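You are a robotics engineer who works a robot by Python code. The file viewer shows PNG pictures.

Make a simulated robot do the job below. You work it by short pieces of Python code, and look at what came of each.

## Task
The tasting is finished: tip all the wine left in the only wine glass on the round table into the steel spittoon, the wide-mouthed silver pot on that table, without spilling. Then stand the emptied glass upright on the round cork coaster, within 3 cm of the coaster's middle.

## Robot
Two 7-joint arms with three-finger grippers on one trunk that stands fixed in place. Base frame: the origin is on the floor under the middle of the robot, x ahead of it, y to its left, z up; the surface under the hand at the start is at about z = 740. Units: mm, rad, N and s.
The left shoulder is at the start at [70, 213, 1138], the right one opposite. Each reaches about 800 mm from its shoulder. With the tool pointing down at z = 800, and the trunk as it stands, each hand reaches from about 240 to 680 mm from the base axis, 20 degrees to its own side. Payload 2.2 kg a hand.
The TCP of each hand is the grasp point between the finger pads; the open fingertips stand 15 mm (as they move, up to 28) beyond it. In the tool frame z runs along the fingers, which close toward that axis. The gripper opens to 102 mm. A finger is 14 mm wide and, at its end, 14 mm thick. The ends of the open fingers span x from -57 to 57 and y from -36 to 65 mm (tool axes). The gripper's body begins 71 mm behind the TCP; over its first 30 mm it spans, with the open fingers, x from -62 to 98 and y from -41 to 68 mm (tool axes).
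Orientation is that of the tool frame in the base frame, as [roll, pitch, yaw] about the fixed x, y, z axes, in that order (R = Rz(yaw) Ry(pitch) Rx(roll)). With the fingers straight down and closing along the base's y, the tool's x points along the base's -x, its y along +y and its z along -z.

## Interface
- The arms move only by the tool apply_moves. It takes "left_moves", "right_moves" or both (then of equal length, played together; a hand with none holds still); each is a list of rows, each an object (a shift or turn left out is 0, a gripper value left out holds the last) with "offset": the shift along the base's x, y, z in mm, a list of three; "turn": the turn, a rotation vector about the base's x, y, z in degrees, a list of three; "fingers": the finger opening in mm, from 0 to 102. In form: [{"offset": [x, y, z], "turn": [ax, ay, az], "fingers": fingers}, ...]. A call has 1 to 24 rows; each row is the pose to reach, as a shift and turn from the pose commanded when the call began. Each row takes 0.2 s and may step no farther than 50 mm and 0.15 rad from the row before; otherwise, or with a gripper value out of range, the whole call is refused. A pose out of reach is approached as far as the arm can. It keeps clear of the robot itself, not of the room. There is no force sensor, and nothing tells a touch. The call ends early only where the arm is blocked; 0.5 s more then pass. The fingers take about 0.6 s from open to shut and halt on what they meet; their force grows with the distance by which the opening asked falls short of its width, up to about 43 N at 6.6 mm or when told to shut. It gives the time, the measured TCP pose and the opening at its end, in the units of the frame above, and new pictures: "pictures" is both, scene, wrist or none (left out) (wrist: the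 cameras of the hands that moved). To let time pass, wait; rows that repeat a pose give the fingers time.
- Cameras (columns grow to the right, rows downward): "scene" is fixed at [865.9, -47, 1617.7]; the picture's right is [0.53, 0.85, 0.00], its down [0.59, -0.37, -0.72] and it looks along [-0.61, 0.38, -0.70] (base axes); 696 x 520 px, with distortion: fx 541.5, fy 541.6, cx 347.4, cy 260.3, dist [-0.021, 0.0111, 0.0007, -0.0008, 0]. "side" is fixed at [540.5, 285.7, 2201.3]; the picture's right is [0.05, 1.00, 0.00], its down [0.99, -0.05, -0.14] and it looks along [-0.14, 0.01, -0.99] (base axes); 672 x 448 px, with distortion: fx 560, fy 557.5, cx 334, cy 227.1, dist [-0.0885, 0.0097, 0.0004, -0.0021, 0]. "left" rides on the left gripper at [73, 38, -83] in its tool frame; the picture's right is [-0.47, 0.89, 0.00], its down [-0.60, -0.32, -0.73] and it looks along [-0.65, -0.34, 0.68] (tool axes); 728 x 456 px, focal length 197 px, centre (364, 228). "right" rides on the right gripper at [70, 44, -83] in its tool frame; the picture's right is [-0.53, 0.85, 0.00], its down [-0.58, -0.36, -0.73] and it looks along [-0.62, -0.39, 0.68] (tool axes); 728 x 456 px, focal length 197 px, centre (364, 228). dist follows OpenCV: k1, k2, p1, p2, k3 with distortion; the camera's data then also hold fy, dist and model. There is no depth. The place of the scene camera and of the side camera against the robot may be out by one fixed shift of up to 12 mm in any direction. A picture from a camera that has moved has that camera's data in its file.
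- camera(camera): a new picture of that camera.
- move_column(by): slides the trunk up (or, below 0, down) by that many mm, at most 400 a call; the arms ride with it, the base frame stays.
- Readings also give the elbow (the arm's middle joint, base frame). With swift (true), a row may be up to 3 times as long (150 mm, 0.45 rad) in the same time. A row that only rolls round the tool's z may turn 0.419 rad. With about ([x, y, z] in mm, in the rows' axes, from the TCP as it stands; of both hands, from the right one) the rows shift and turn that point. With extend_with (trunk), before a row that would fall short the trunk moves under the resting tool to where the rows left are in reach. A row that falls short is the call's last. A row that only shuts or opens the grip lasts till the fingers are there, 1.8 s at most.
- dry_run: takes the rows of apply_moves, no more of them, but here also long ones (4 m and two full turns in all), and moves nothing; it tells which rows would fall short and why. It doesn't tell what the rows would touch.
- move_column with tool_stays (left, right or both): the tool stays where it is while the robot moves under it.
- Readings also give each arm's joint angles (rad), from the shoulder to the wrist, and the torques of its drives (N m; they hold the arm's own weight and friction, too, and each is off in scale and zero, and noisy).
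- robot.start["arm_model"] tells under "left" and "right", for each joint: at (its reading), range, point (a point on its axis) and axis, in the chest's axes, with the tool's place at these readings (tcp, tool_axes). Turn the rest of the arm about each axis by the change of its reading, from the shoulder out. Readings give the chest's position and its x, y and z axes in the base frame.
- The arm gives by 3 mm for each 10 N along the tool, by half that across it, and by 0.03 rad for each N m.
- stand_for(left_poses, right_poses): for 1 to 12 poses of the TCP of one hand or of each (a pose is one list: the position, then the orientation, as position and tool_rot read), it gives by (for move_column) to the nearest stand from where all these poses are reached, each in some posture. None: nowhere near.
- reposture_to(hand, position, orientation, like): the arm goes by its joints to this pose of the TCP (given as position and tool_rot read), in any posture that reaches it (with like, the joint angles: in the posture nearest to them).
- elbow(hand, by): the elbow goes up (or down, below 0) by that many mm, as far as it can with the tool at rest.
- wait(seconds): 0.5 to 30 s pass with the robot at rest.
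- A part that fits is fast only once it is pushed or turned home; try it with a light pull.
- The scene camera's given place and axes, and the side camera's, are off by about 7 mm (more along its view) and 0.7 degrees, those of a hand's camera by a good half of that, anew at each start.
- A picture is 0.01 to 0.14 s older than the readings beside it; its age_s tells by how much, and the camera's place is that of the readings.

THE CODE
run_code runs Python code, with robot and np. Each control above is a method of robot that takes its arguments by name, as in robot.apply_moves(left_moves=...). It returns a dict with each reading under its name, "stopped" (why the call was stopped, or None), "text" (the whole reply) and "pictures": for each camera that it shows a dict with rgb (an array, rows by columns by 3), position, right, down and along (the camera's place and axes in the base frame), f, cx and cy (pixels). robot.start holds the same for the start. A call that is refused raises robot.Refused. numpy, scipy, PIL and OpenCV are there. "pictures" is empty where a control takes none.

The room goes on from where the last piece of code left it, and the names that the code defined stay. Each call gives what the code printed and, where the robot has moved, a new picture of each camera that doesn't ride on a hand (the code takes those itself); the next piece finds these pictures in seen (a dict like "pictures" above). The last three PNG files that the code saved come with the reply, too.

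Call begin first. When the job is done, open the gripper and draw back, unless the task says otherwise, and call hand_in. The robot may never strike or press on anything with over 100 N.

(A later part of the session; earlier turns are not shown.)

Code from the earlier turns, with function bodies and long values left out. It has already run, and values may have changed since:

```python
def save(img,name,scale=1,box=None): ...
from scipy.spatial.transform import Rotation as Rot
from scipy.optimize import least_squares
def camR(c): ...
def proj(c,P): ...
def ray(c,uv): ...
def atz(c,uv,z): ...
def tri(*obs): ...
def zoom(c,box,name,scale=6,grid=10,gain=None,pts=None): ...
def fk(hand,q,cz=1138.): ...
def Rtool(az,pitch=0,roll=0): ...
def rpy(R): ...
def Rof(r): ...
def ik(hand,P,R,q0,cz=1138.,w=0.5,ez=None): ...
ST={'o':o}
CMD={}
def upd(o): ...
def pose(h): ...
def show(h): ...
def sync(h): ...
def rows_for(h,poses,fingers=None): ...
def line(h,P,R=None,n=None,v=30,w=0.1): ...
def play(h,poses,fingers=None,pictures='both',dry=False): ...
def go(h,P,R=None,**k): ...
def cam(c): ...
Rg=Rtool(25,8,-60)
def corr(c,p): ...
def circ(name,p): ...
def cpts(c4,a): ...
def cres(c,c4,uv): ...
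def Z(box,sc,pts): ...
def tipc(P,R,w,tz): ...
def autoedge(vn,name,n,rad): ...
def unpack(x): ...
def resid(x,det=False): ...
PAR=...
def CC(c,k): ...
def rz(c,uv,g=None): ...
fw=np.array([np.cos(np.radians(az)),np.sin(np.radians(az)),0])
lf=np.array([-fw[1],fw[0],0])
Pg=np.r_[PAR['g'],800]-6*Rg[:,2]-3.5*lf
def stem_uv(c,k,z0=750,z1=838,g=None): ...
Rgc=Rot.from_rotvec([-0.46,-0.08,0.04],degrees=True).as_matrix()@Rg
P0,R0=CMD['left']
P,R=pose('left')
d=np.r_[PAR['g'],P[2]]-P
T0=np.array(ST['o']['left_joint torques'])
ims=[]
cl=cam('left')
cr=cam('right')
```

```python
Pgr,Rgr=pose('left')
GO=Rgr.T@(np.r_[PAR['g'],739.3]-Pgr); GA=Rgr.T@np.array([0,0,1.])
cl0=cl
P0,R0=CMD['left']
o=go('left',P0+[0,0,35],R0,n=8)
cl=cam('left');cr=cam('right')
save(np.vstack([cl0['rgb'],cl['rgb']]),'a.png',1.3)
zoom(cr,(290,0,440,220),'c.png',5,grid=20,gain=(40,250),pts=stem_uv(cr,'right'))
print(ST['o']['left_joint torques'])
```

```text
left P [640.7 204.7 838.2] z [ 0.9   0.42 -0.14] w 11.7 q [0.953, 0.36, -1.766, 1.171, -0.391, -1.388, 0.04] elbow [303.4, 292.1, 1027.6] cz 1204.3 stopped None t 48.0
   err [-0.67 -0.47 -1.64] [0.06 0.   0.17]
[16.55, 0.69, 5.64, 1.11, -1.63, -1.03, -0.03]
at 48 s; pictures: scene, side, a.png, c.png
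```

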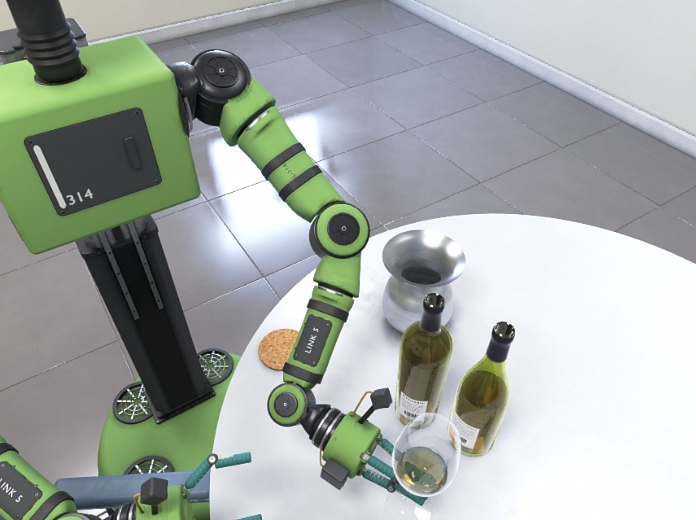

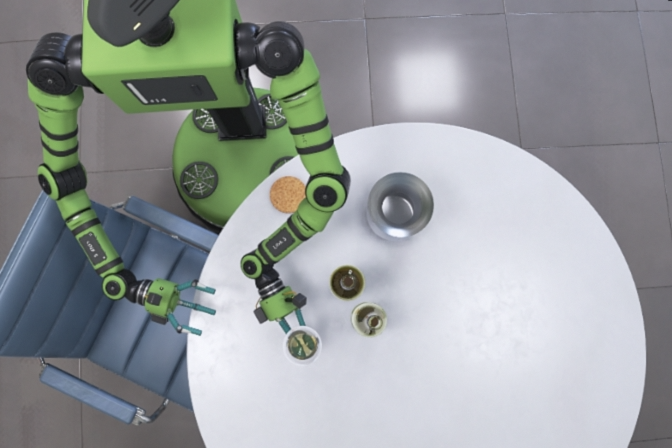

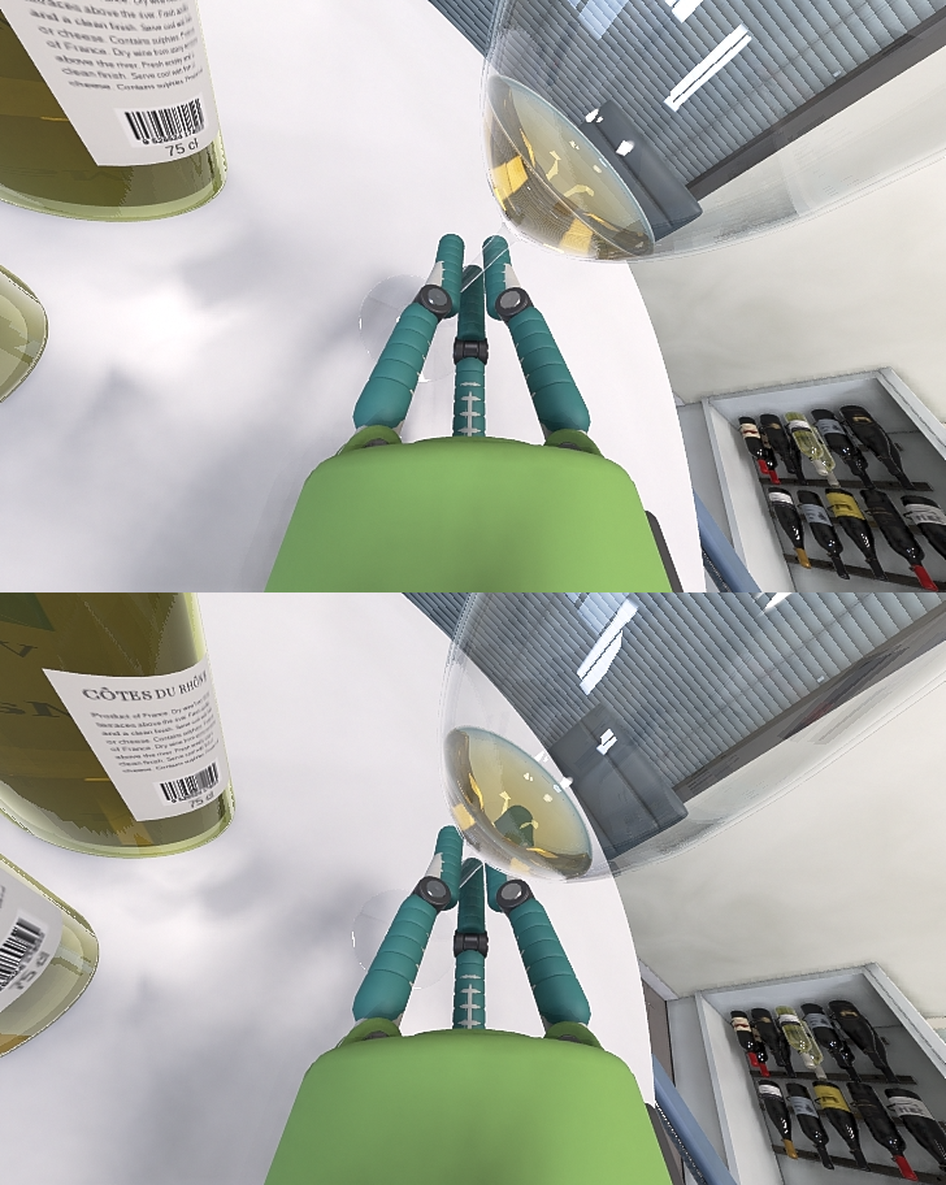

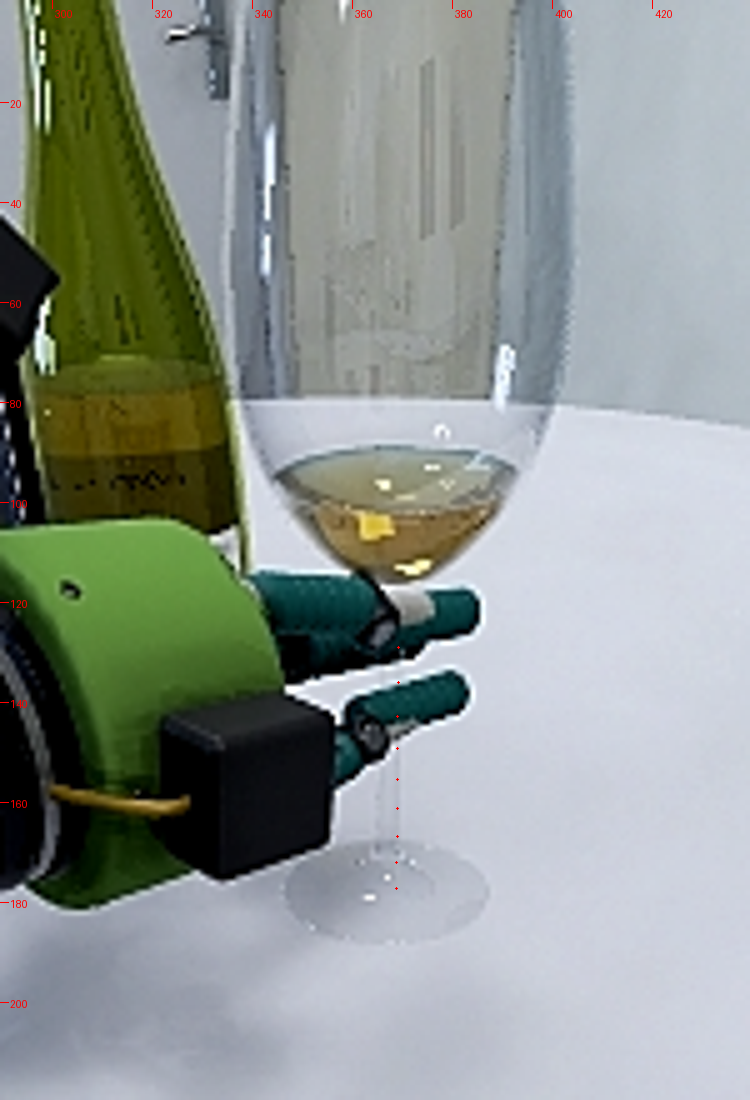

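```python
c=CC(cr,'right')
uv=Z((290,0),5,[(285,890),(490,892),(388,943),(350,843),(430,846),(320,928),(460,927)])
f=least_squares(lambda x:np.r_[cres(c,np.r_[x,38.45],uv),(x[:2]-PAR['g'])*.2],[645,211,755]);print(f.x,f.fun)
for uv in Z((290,0),5,[(274,477),(518,472)]): print(rz(c,uv))
o=upd(robot.wait(seconds=3)); show('left'); print(o['left_joint torques'])
cl2=cam('left')
save(np.hstack([cl['rgb'][40:320,250:520],cl2['rgb'][40:320,250:520]]),'a.png',3)
```

```text
[642.86 214.99 748.93] [-0.59 -0.34  0.83  0.81  1.28  0.78  0.48 -0.43  0.72]
[ 35.27 884.92]
[ 32.98 885.54]
left P [641.  204.8 838.7] z [ 0.9   0.42 -0.14] w 10.8 q [0.955, 0.36, -1.766, 1.173, -0.391, -1.386, 0.038] elbow [307.4, 293.3, 1030.1] cz 1204.3 stopped None t 51.0
[16.68, 0.28, 5.96, 0.83, -1.59, -1.1, 0.04]
at 51 s; pictures: scene, side, a.png
```

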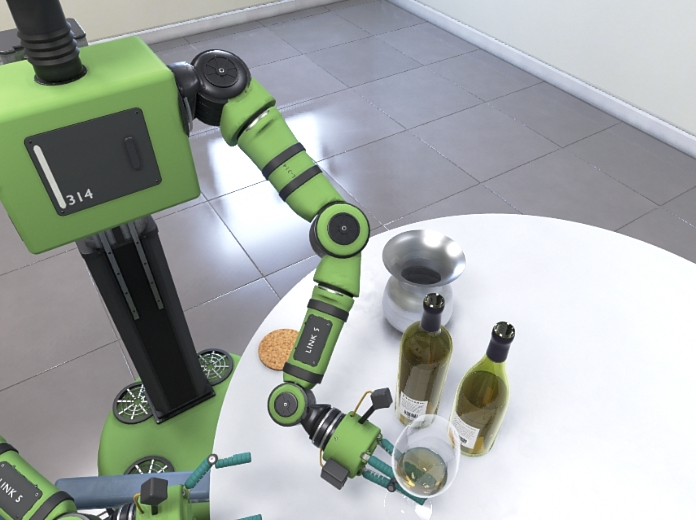

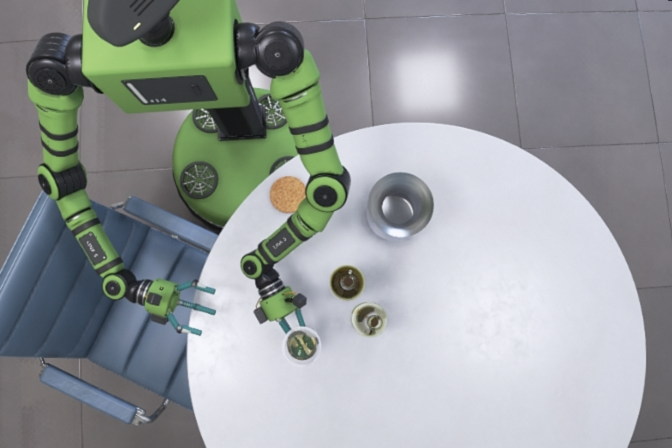

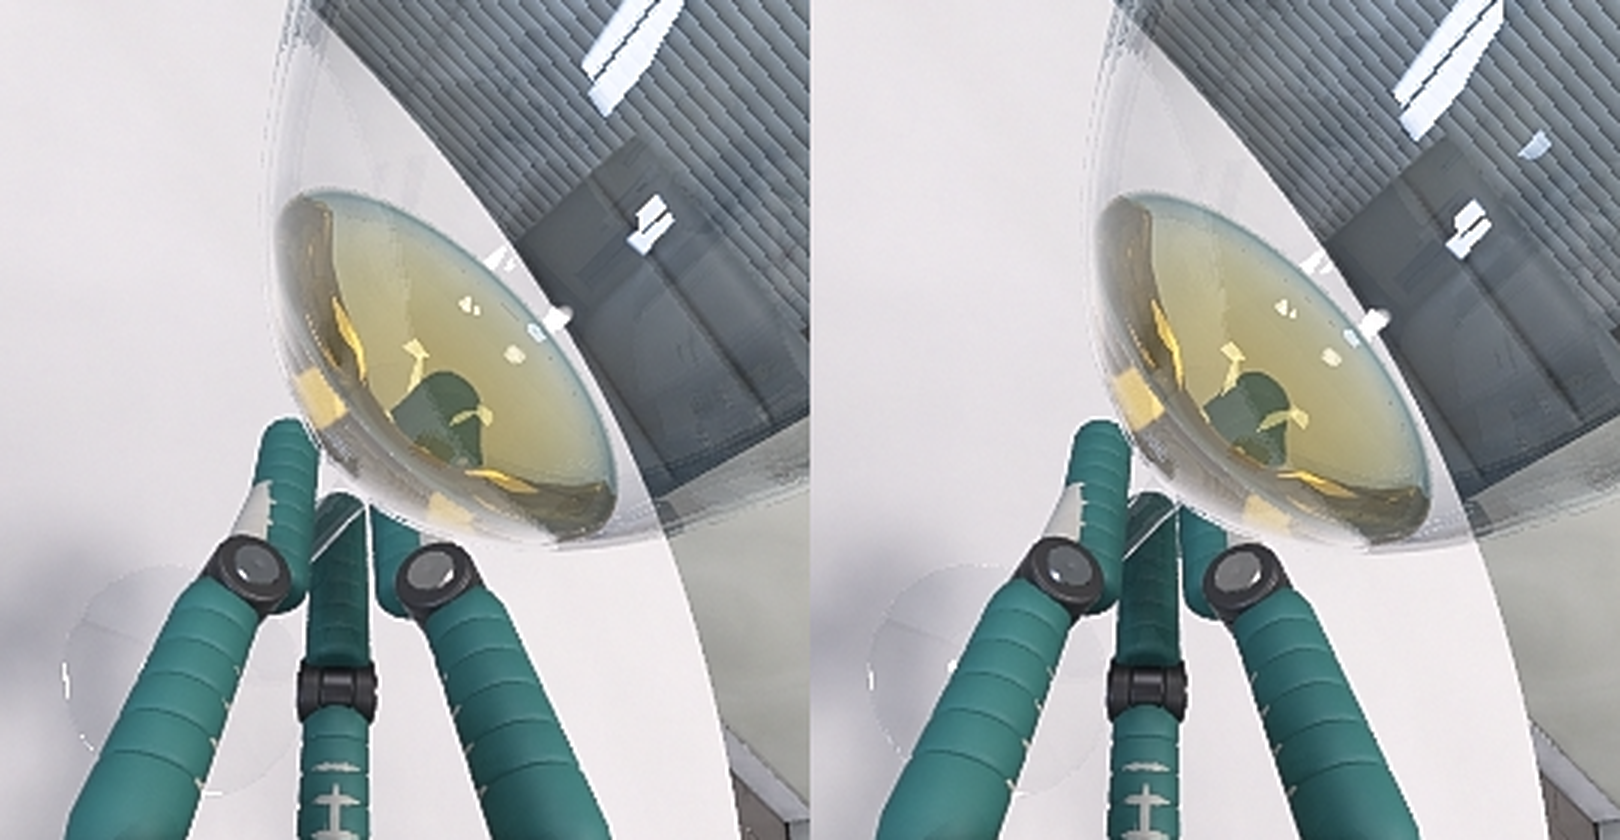

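```python
P1,R0=CMD['left']
o=go('left',P1+[0,0,-16],R0,n=8)
cl=cam('left');cr=cam('right')
o=go('left',P1+[0,0,-24],R0,n=5)
cl2=cam('left');cr2=cam('right')
print(o['left_joint torques'])
save(np.hstack([cl['rgb'][40:320,250:520],cl2['rgb'][40:320,250:520]]),'a.png',3)
save(np.hstack([cr['rgb'][0:220,290:440],cr2['rgb'][0:220,290:440]]),'b.png',4.5)
```

```text
left P [641.6 204.7 826.3] z [ 0.9   0.42 -0.13] w 10.8 q [0.929, 0.326, -1.77, 1.093, -0.415, -1.36, 0.077] elbow [300.4, 283.0, 1022.4] cz 1204.0 stopped None t 52.6
   err [ 0.23 -0.47  2.46] [ 0.2  -0.53  0.09]
left P [641.  203.4 823.6] z [ 0.9   0.42 -0.11] w 10.8 q [0.918, 0.304, -1.773, 1.051, -0.433, -1.358, 0.087] elbow [302.1, 276.4, 1020.2] cz 1203.8 stopped None t 53.8
   err [-0.37 -1.77  7.76] [ 1.01 -1.34  0.3 ]
t: 53.8
left_position: [641.0, 203.4, 823.6]
left_tool_rot: [1.701, -0.518, 1.948]
left_width: 10.8
left_joint angles: [0.918, 0.304, -1.773, 1.051, -0.433, -1.358, 0.087]
left_joint torques: [7.04, 0.25, 2.44, 0.55, 1.62, 1.41, 0.34]
left_elbow: [302.1, 276.4, 1020.2]
right_position: [552.4, -12.1, 885.0]
right_tool_rot: [1.564, -1.011, 2.798]
right_width: 97.8
right_joint angles: [0.539, 0.396, -0.785, 1.122, -0.681, 0.803, -2.45]
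right_joint torques: [9.2, 0.27, 6.31, 6.25, 0.74, 0.54, -0.02]
right_elbow: [233.9, -311.0, 970.0]
left joints allow a turn about the tool's z of: [3.491, -3.316]
trunk travel left (down, up): [-740.0, 200.0]
chest position: [-3.8, -0.2, 1203.8]
chest axes: [[1.0, 0.0, 0.0032], [0.0, 1.0, 0.001], [-0.0032, -0.001, 1.0]]
[7.04, 0.25, 2.44, 0.55, 1.62, 1.41, 0.34]
at 54 s; pictures: scene, side, a.png, b.png
```

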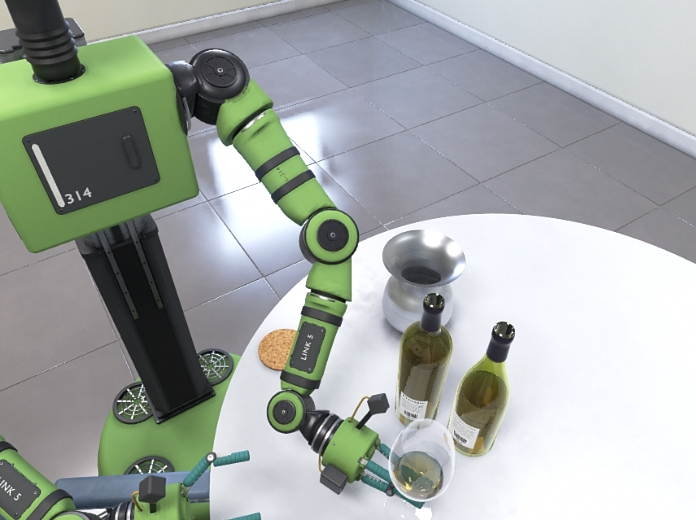

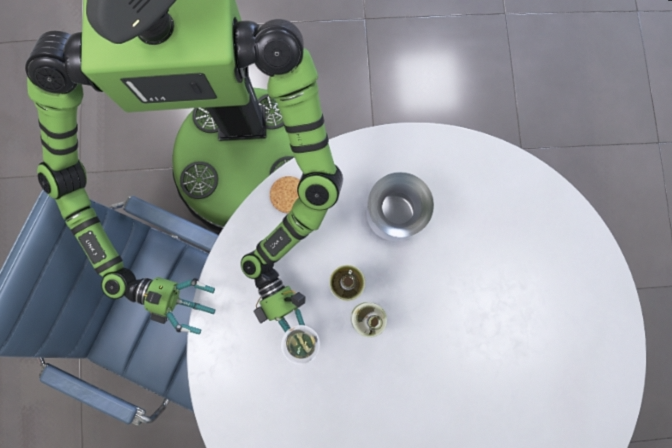

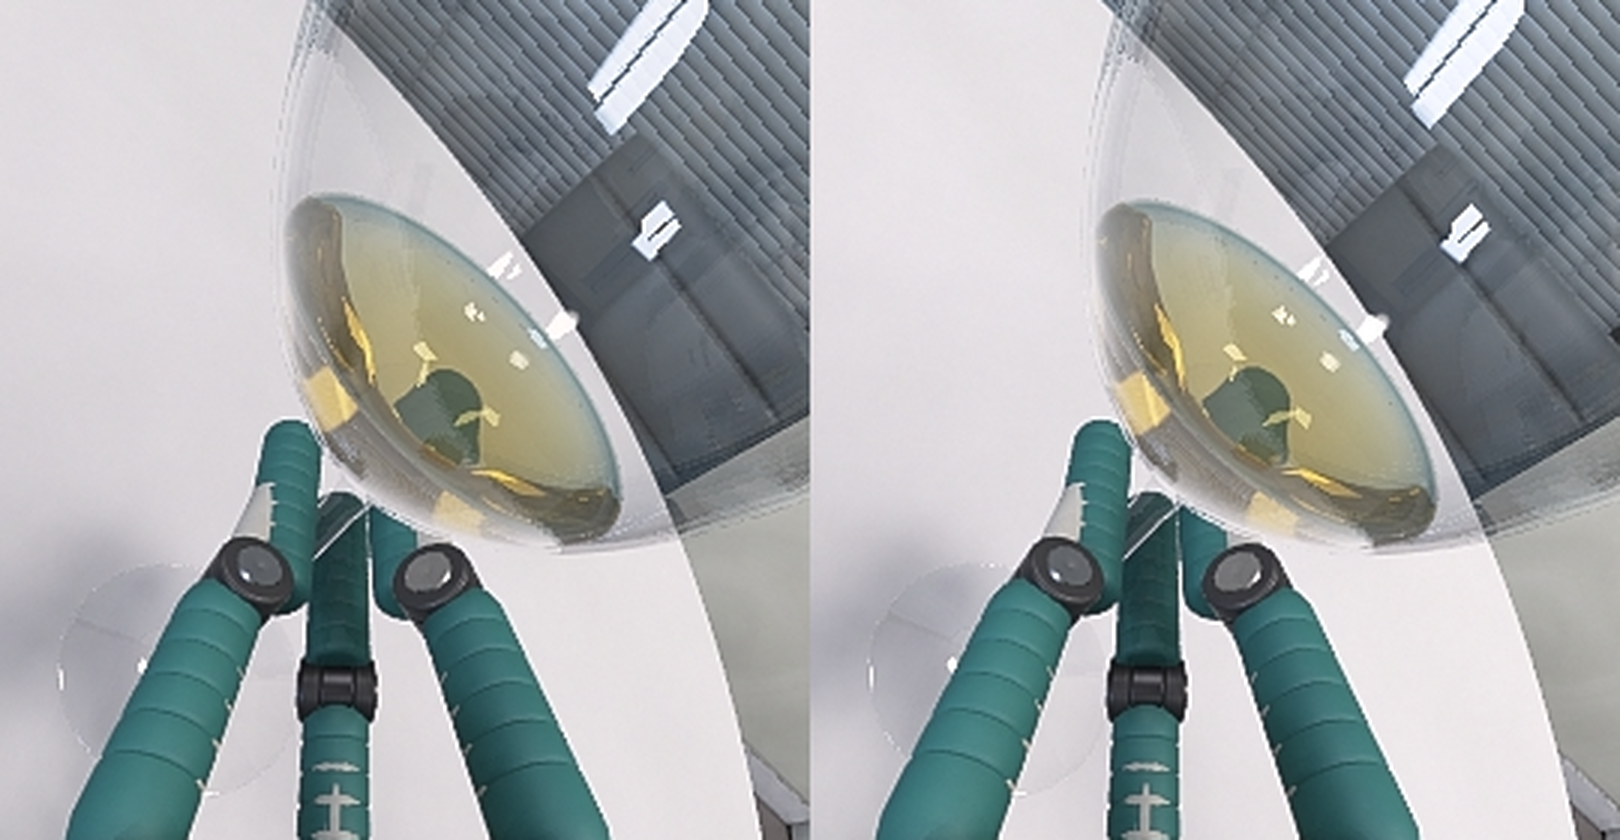

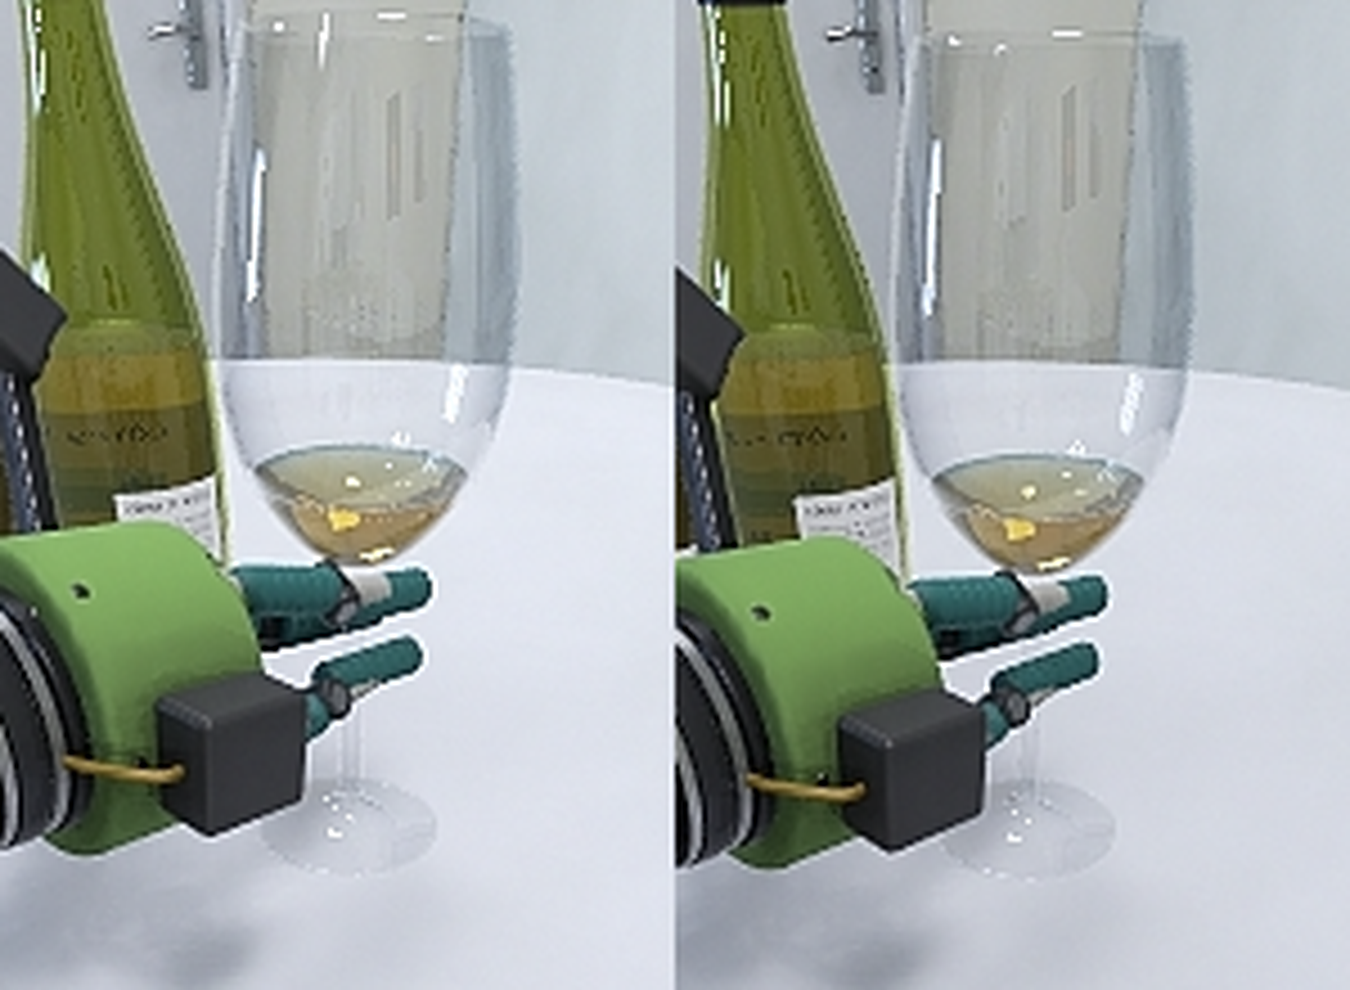

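```python
o=go('left',P1+[0,0,-13],R0,n=5); print(o['left_joint torques'])
a0=cam('left')
o=play('left',[CMD['left']]*5,fingers=0); print(o['left_joint torques'])
a1=cam('left')
o=go('left',P1+[0,0,15],R0,n=8); print(o['left_joint torques'])
a2=cam('left')
o=upd(robot.wait(seconds=3)); show('left')
a3=cam('left'); cr=cam('right')
save(np.vstack([np.hstack([a['rgb'][40:320,250:520] for a in (a0,a1)]),np.hstack([a['rgb'][40:320,250:520] for a in (a2,a3)])]),'a.png',2.2)
zoom(cr,(290,0,440,220),'c.png',5,grid=20,gain=(40,250),pts=stem_uv(cr,'right'))
```

```text
left P [639.6 203.6 826.6] z [ 0.9   0.42 -0.14] w 10.8 q [0.927, 0.332, -1.763, 1.108, -0.415, -1.365, 0.066] elbow [303.6, 286.4, 1022.3] cz 1202.2 stopped None t 55.2
   err [-1.77 -1.57 -0.24] [ 0.15 -0.23  0.2 ]
[15.16, 0.48, 5.24, 1.27, -0.8, -0.75, -0.02]
left P [639.8 203.6 826.6] z [ 0.9   0.42 -0.14] w 10.8 q [0.927, 0.332, -1.763, 1.108, -0.414, -1.363, 0.065] elbow [303.6, 286.4, 1022.3] cz 1202.2 stopped None t 56.4
   err [-1.57 -1.57 -0.24] [ 0.38 -0.04  0.2 ]
[15.49, -0.04, 5.2, 1.11, -1.12, -0.82, 0.05]
left P [641.3 204.5 854.5] z [ 0.9   0.42 -0.14] w 10.8 q [0.967, 0.389, -1.738, 1.241, -0.387, -1.408, -0.005] elbow [308.8, 305.3, 1032.2] cz 1202.2 stopped None t 58.4
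   err [-0.07 -0.67 -0.34] [0.01 0.14 0.2 ]
[17.18, 1.0, 6.01, 1.53, -1.57, -1.06, 0.01]
left P [641.4 204.5 854.5] z [ 0.9   0.42 -0.14] w 10.8 q [0.967, 0.389, -1.738, 1.241, -0.389, -1.408, -0.005] elbow [308.8, 305.3, 1032.2] cz 1202.2 stopped None t 61.4
at 61 s; pictures: scene, side, a.png, c.png
```

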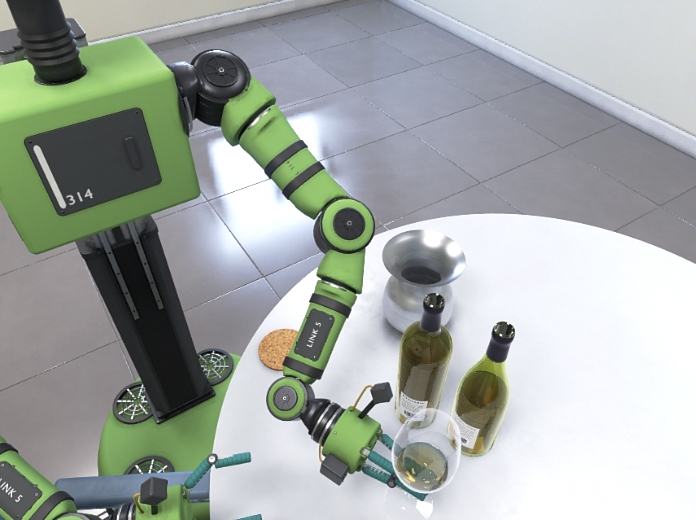

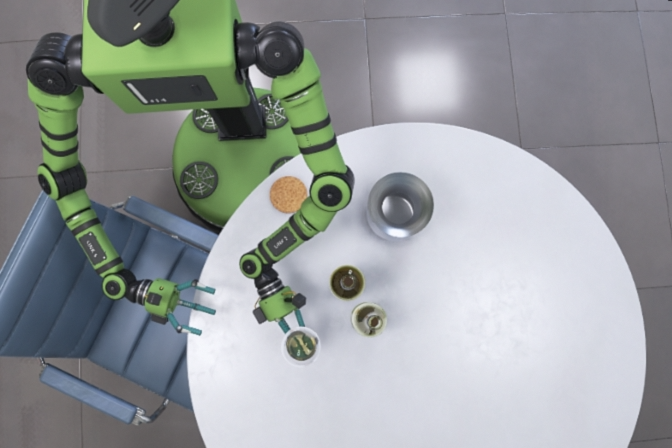

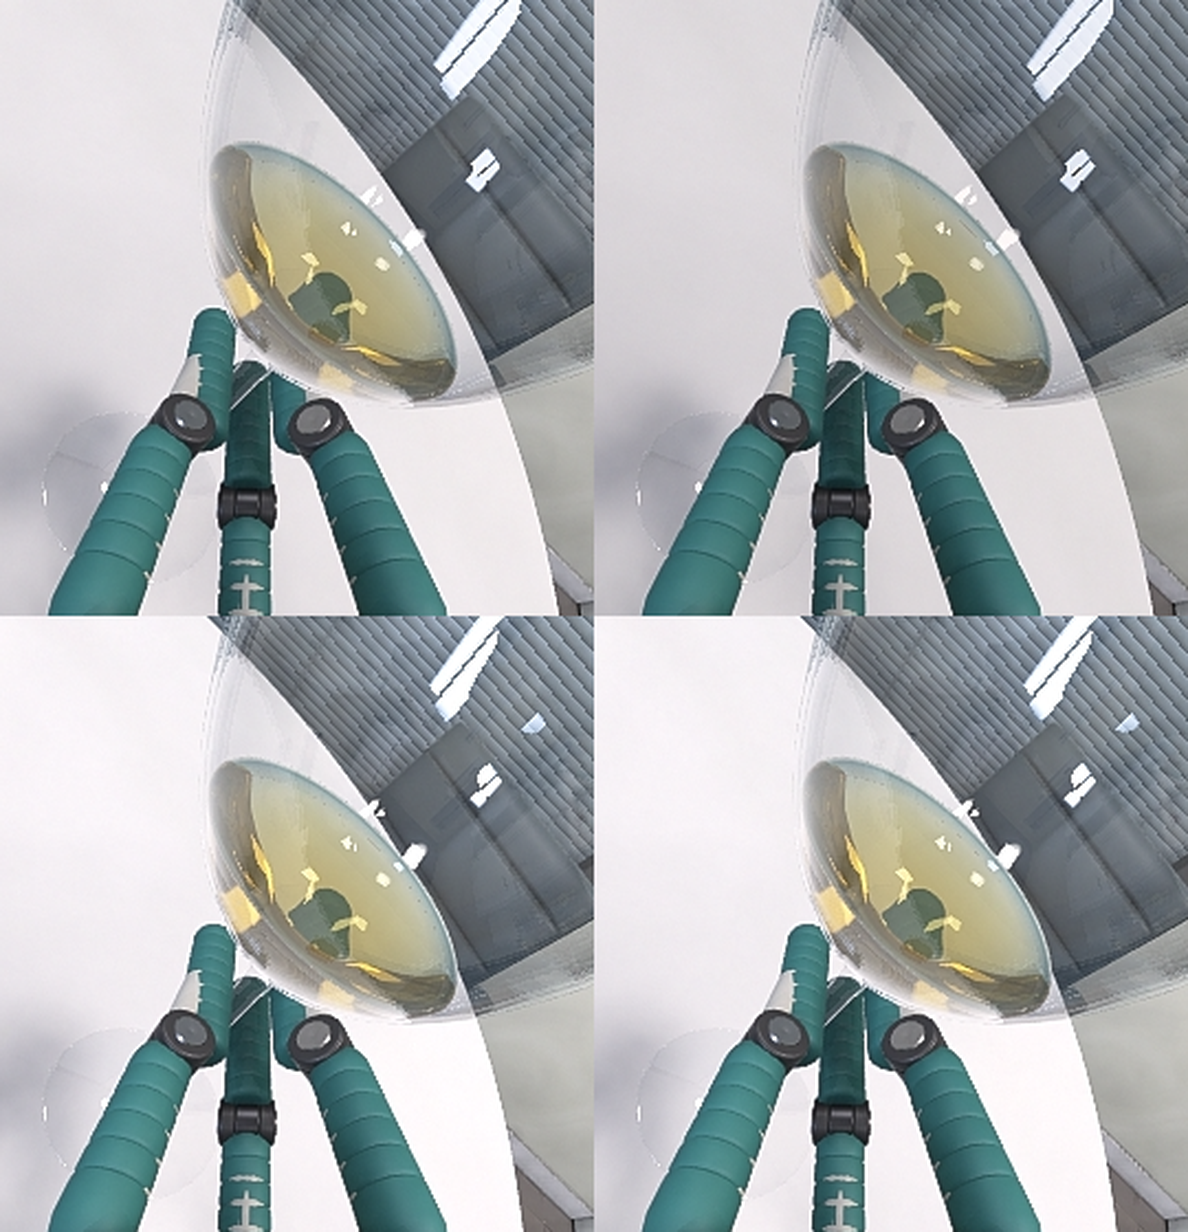

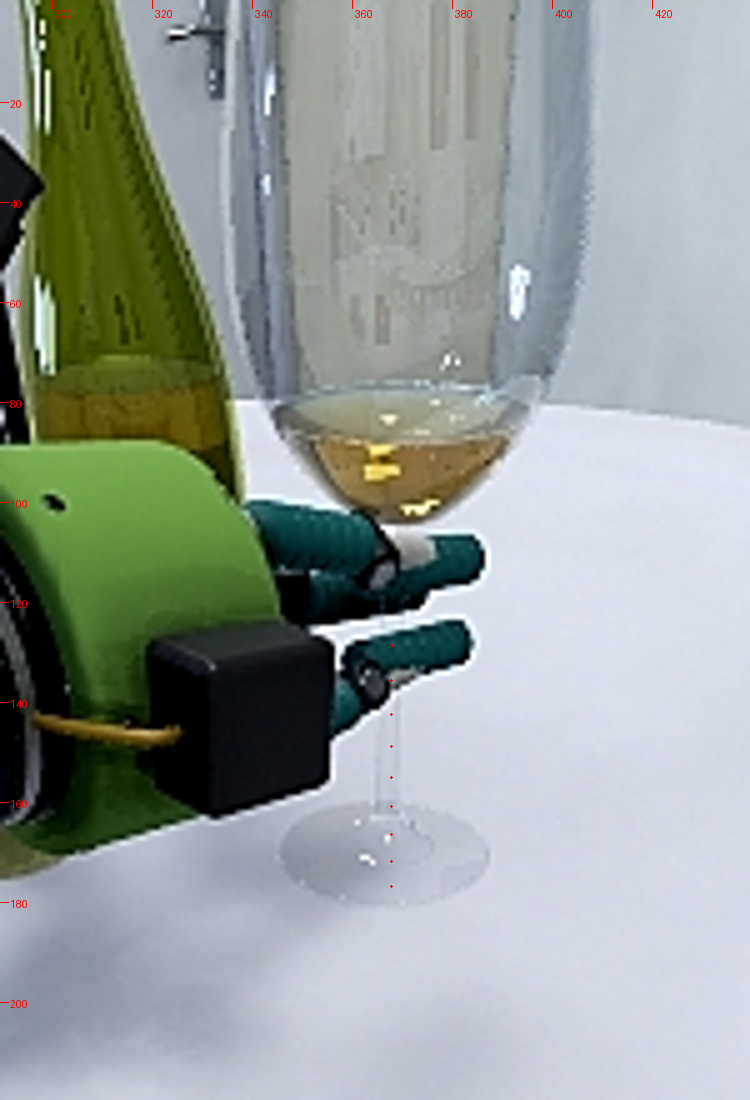

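```python
sync('right')
o=go('right',CMD['right'][0]+[0,0,70])
Pn,Rn=pose('left')
GO=Rn.T@(np.array([643,213,Pn[2]-86.5])-Pn); GA=Rn.T@np.array([0.01,-0.03,1.]); GA/=np.linalg.norm(GA)
def gcirc(P,R,h,r,go=None,ga=None,n=36):
    go=GO if go is None else go; ga=GA if ga is None else ga
    a=R@ga; c=P+R@go+a*h; u=np.cross(a,R[:,2]);u/=np.linalg.norm(u); v=np.cross(a,u); t=np.linspace(0,2*np.pi,n,endpoint=False)
    return c+r*(np.outer(np.cos(t),u)+np.outer(np.sin(t),v))
def gview(c,k,name,scale=None,gain=(60,255),m=14,P=None,R=None,dots=True):
    if P is None: P,R=pose('left')
    q=proj(CC(c,k),np.vstack([gcirc(P,R,2,38.45,n=16),gcirc(P,R,227.7,33.1,n=16)]))
    H,W=c['rgb'].shape[:2]
    box=(int(max(0,q[:,0].min()-m)),int(max(0,q[:,1].min()-m)),int(min(W,q[:,0].max()+m)),int(min(H,q[:,1].max()+m)))
    sc=scale or max(1,int(1000/max(box[2]-box[0],box[3]-box[1])))
    zoom(c,box,name,sc,grid=20,gain=gain,pts=q if dots else None); print(name,box,sc)
G1=dict(P=Pn,R=Rn,right=cam('right'),scene=cam('scene'),side=cam('side'),left=cam('left'))
gview(G1['right'],'right','a.png'); gview(G1['scene'],'scene','b.png',gain=(120,255)); gview(G1['side'],'side','c.png',gain=(100,255))
prof=np.array([(103,0),(105.5,12.5),(115,25.5),(130,35),(144,41),(161,42.5),(181,42),(198,39),(207,37),(227.7,32)])
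hh=np.arange(103.5,227.7,1.); xx=np.arange(-43,43.1,.5)
rr=np.interp(hh,*prof.T); wd=2*np.sqrt(np.clip(rr[:,None]**2-xx[None]**2,0,None))*.5
print('vol',wd[hh<133].sum()/1000)
for th in (50,60,70,75,80,85,90,95,100,105):
    t=np.radians(th); zz=hh[:,None]*np.cos(t)-xx[None]*np.sin(t); print(th,round(wd[zz<227.7*np.cos(t)-32*np.sin(t)].sum()/1000,1),end=' | ')
```

```text
right P [556.7 -10.  952. ] z [ 0.34  0.94 -0.  ] w 97.8 q [0.6, 0.522, -0.836, 1.389, -0.726, 0.648, -2.222] elbow [238.6, -340.9, 990.0] cz 1202.2 stopped None t 62.6
   err [ 2.3  2.  -1.1] [-0.17  0.06  0.06]
a.png (327, 36, 409, 224) 5
b.png (373, 393, 466, 520) 7
c.png (266, 309, 333, 377) 14
vol 67.06608688522873
50 352.4 | 60 271.3 | 70 176.4 | 75 128.9 | 80 85.6 | 85 49.9 | 90 24.6 | 95 7.8 | 100 1.0 | 105 0.0 |
at 63 s; pictures: scene, side, a.png, b.png, c.png
```

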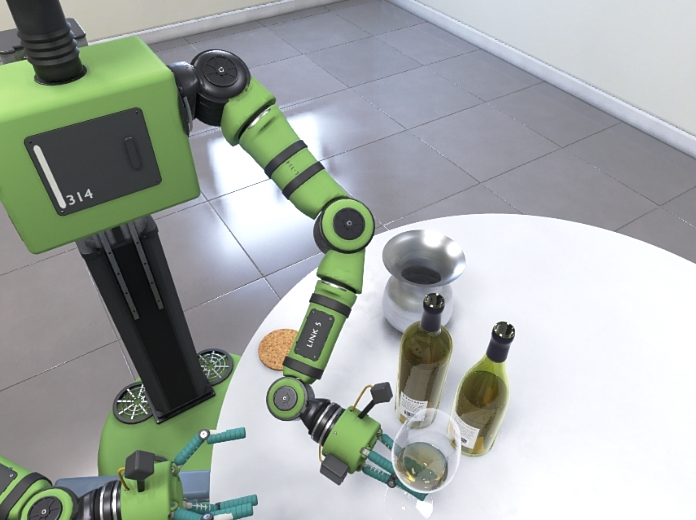

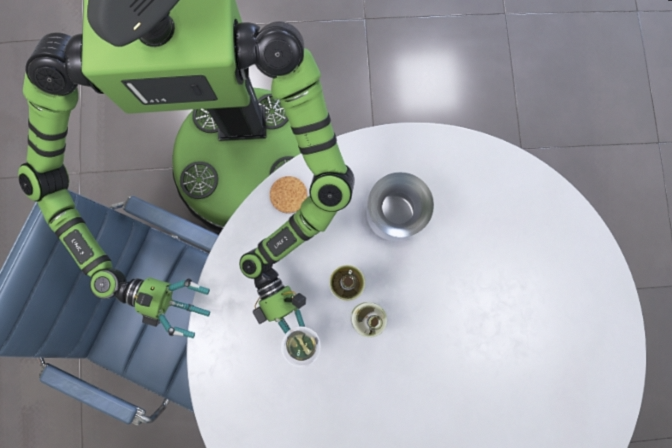

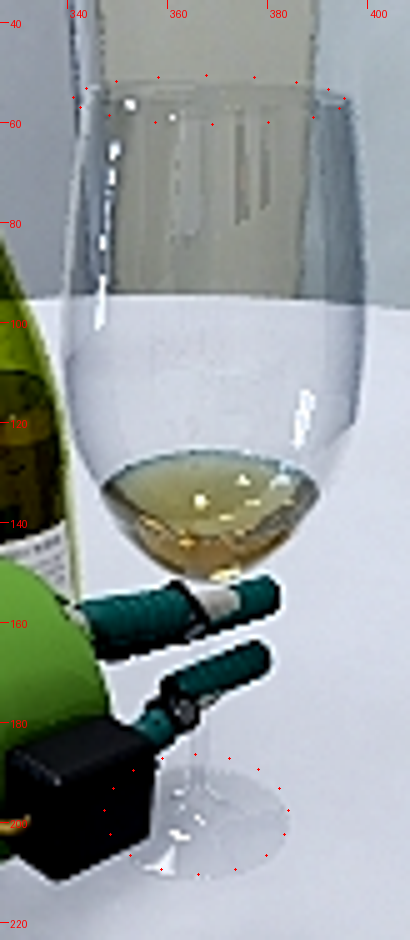

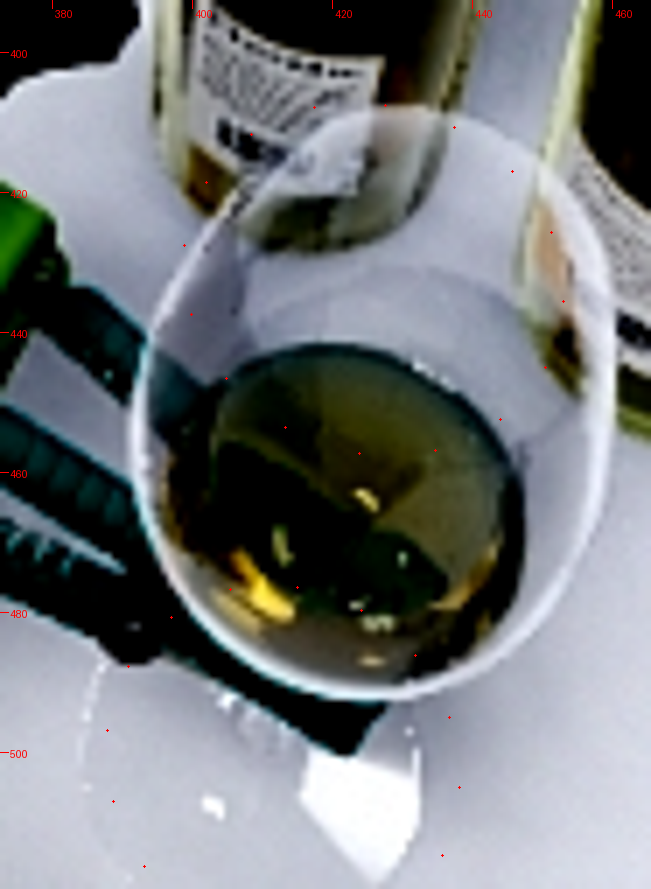

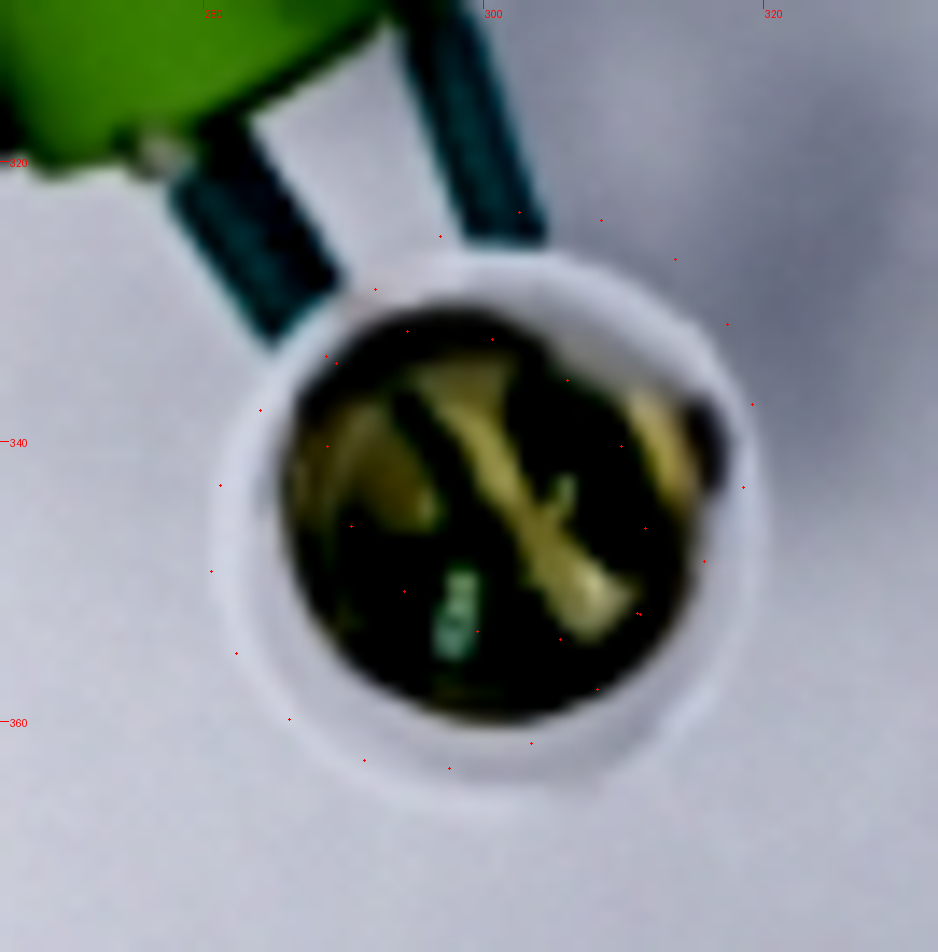

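```python
pout=np.array([(99.5,5),(104.6,13.9),(114.8,26.8),(129,36),(143,42),(160,43.6),(181,43.2),(197.5,40.3),(207,38.1),(227.7,33.1)])
def silres(c,uv,o,a):
    out=[]
    for p in uv:
        d=ray(c,p); t0=(o+a*160-c['position'])@d; t=t0+np.arange(-140,140,.25)
        Q=c['position']+t[:,None]*d-o; h=Q@a; r=np.linalg.norm(Q-h[:,None]*a,axis=1)
        f=r-np.interp(h,*pout.T); f=np.where(h>227.7,np.maximum(f,0)+(h-227.7),f); f=np.where(h<99.5,np.maximum(f,0)+(99.5-h),f)
        out.append(f.min())
    return np.array(out)
def ringres(c,uv,o,a,h,r):
    u=np.cross(a,[.3,.2,.1]);u/=np.linalg.norm(u);v=np.cross(a,u);t=np.linspace(0,2*np.pi,1440)
    Q=o+a*h+r*(np.outer(np.cos(t),u)+np.outer(np.sin(t),v))-c['position'];out=[]
    cen=o+a*h-c['position']
    for p in uv:
        d=ray(c,p);E=Q-np.outer(Q@d,d);i=np.argmin((E**2).sum(1)); tt=Q[(i+1)%1439]-Q[i-1 if i else -2]; n=np.cross(tt,d);n/=np.linalg.norm(n); out.append(E[i]@n)
    return np.array(out)
def fitglass(obs,prior=0.02):
    def f(x):
        go=GO+x[:3]; ga=Rot.from_rotvec(x[3:]/100).apply(GA); r=[]
        for G,k,kind,uv,w in obs:
            c=CC(G[k],k); o=G['P']+G['R']@go; a=G['R']@ga
            r.append(w*(silres(c,uv,o,a) if kind=='sil' else ringres(c,uv,o,a,*((2,38.45) if kind=='foot' else (227.7,33.1)))))
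        return np.r_[np.concatenate(r),x*prior]
    so=least_squares(f,np.zeros(6),diff_step=None,jac='3-point',loss='soft_l1'); print(so.fun)
    return GO+so.x[:3],Rot.from_rotvec(so.x[3:]/100).apply(GA)
obs=[(G1,'side','sil',Z((266,309),14,[(208,540),(772,530),(490,247),(490,812)]),.7),
(G1,'scene','sil',Z((373,393),7,[(128,440),(615,340),(380,702),(190,265),(530,620),(200,610)]),1),
(G1,'scene','rim',Z((373,393),7,[(410,104),(560,180),(243,270)]),1),
(G1,'scene','foot',Z((373,393),7,[(82,740),(420,790),(108,662)]),1),
(G1,'right','rim',Z((327,36),5,[(86,92),(355,100),(210,81),(210,118)]),.7),
(G1,'right','sil',Z((327,36),5,[(61,320),(367,300),(75,440),(356,425)]),.7),
(G1,'right','foot',Z((327,36),5,[(291,820),(200,877),(260,778)]),.7)]
GO,GA=fitglass(obs); print(GO,GA,'world',Pn+Rn@GO,np.round(Rn@GA,3))
c=G1['left']; pts=np.vstack([proj(CC(c,'left'),gcirc(Pn,Rn,2,38.45)),]+[proj(CC(c,'left'),gcirc(Pn,Rn,h,r,n=72)) for h,r in pout[1:6]])
zoom(c,(250,0,600,330),'a.png',3,grid=20,gain=(80,255),pts=pts)
```

```text
[ 0.25  1.31  0.7  -0.63  1.33 -0.42 -0.77 -0.86 -1.91 -2.23  0.15 -0.56 -0.97 -0.23 -2.58 -0.2   0.12  0.97 -0.02  1.71 -0.37  0.55 -1.14  1.
  0.2  -0.82  1.09 -0.08  0.04 -0.09  0.09 -0.06 -0.08]
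[-39.86 -75.15  13.02] [ 0.5   0.86 -0.09] world [640.87 207.04 768.58] [0.04 0.03 1.  ]
at 63 s; pictures: a.png
```

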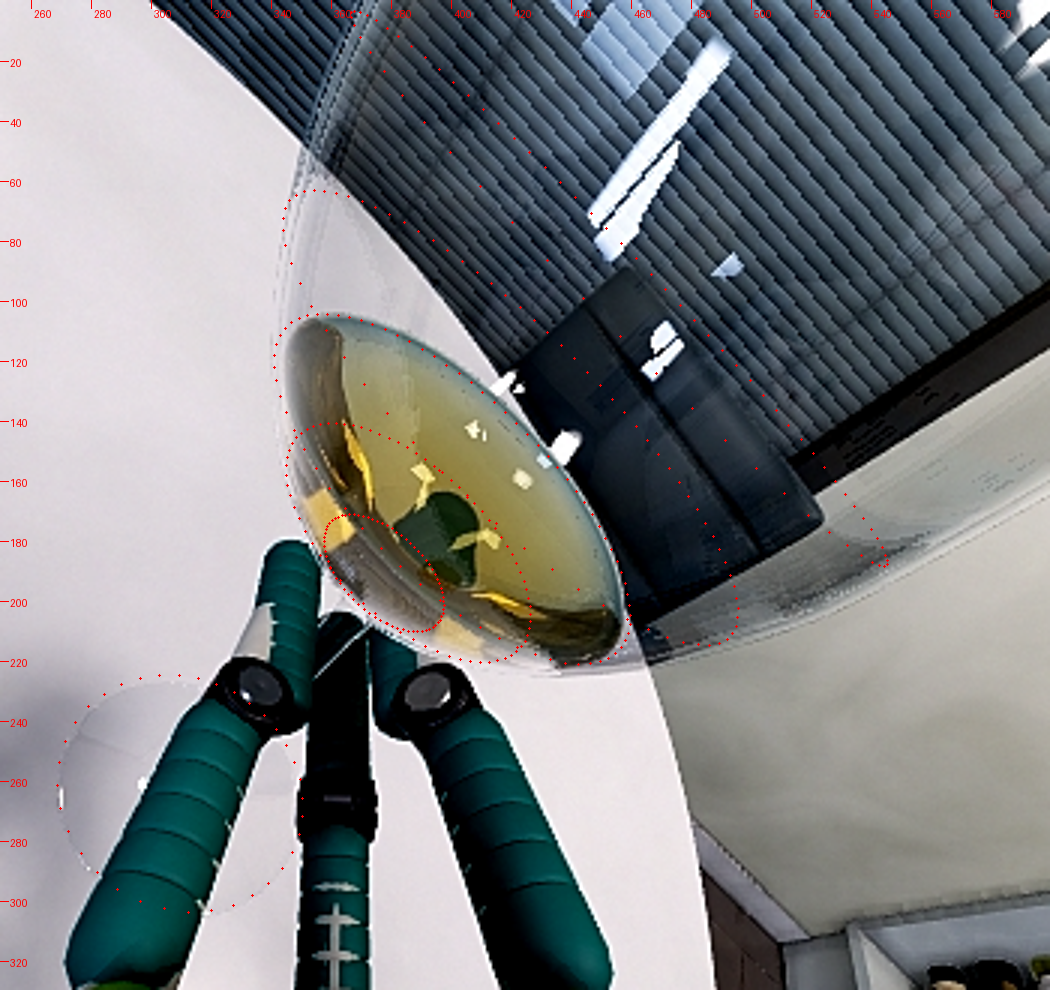

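```python
def gframe():
    gx=np.array([0,0,1.])-GA*GA[2]; gx/=np.linalg.norm(gx); return np.c_[gx,np.cross(GA,gx),GA]
def gpose(az,th,pt,loc):
    # tool pose so that glass-frame point loc is at world pt; glass tipped th to the right about its forward axis
    Rw=(Rot.from_euler('z',az,degrees=True)*Rot.from_euler('x',th,degrees=True)).as_matrix()
    R=Rw@gframe().T
    return np.array(pt,float)-Rw@np.array(loc,float)-R@GO,R
LIP=[0,-33.1,227.7]
ref=cam('left')
o=go('left',*gpose(25,0,[645,211,830],[0,0,0]),n=8)
o=upd(robot.move_column(by=160)); sync('right'); CMD['left']=(CMD['left'][0]+[0,0,160],CMD['left'][1]); show('left')
o=go('left',*gpose(22,0,[640,211,1085],[0,0,0]),n=10)
cl=cam('left')
save(np.hstack([a['rgb'][40:320,250:520] for a in (ref,cl)]),'a.png',2.5)
path=[gpose(10,0,[520,420,1085],[0,0,0]),gpose(0,0,[334,620,1085],[0,0,0])]
play('left',path,dry=True)
q=np.array(ST['o']['left_joint angles']);cz=ST['o']['chest position'][2]
for P,R in path:
    q,e=ik('left',P,R,q,cz=cz);print(e,q,fk('left',q,cz)[2][3])
for th,zl in((40,1030),(72,960),(100,930),(128,925)):
    P,R=gpose(0,th,[334,462+(40 if th<50 else 0),zl],LIP)
    q,e=ik('left',P,R,q,cz=1280);print(th,P,e,q,fk('left',q,1280)[2][3])
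```

```text
left P [639.7 204.8 914.3] z [ 0.9   0.42 -0.09] w 10.8 q [1.056, 0.471, -1.731, 1.438, -0.37, -1.506, -0.101] elbow [314.2, 326.3, 1059.8] cz 1202.5 stopped None t 64.5
   err [-2.06 -1.21 -1.55] [ 0.11 -0.15  0.11]
left P [ 642.4  205.4 1072.7] z [ 0.9   0.42 -0.09] w 10.8 q [1.066, 0.471, -1.745, 1.438, -0.361, -1.508, -0.094] elbow [313.8, 324.5, 1220.7] cz 1361.3 stopped None t 67.2
left P [ 636.1  206.4 1168.6] z [ 0.92  0.38 -0.09] w 10.8 q [1.216, 0.616, -1.684, 1.751, -0.26, -1.562, -0.276] elbow [315.7, 367.4, 1268.5] cz 1361.8 stopped None t 69.8
   err [-0.4   0.21 -2.25] [ 0.25 -0.05  0.28]
every row is in reach
0.0029322763889389194 [ 1.14  1.51 -1.77  2.11 -0.68 -0.93  0.06] [ 108.99  512.71 1337.57]
0.005611891928173872 [ 0.6   1.94 -1.76  1.63 -1.8  -1.1   1.4 ] [  18.75  504.47 1427.73]
40 [328.96 616.12 940.59] 0.00218585869315405 [ 0.38  1.45 -1.85  1.21 -1.52 -1.38  0.58] [  86.54  509.27 1217.7 ]
72 [328.96 606.16 944.65] 0.0014149233729978652 [ 0.38  1.45 -1.85  1.28 -1.47 -1.42 -0.04] [  86.41  509.32 1217.9 ]
100 [328.96 596.49 984.13] 0.0014095413966122257 [ 0.41  1.57 -1.83  1.45 -1.49 -1.43 -0.59] [  75.    514.72 1250.36]
128 [ 328.96  555.34 1035.93] 0.001632864778850787 [ 0.43  1.73 -1.78  1.74 -1.53 -1.41 -1.22] [  56.26  515.48 1295.92]
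at 70 s; pictures: scene, side, a.png
```

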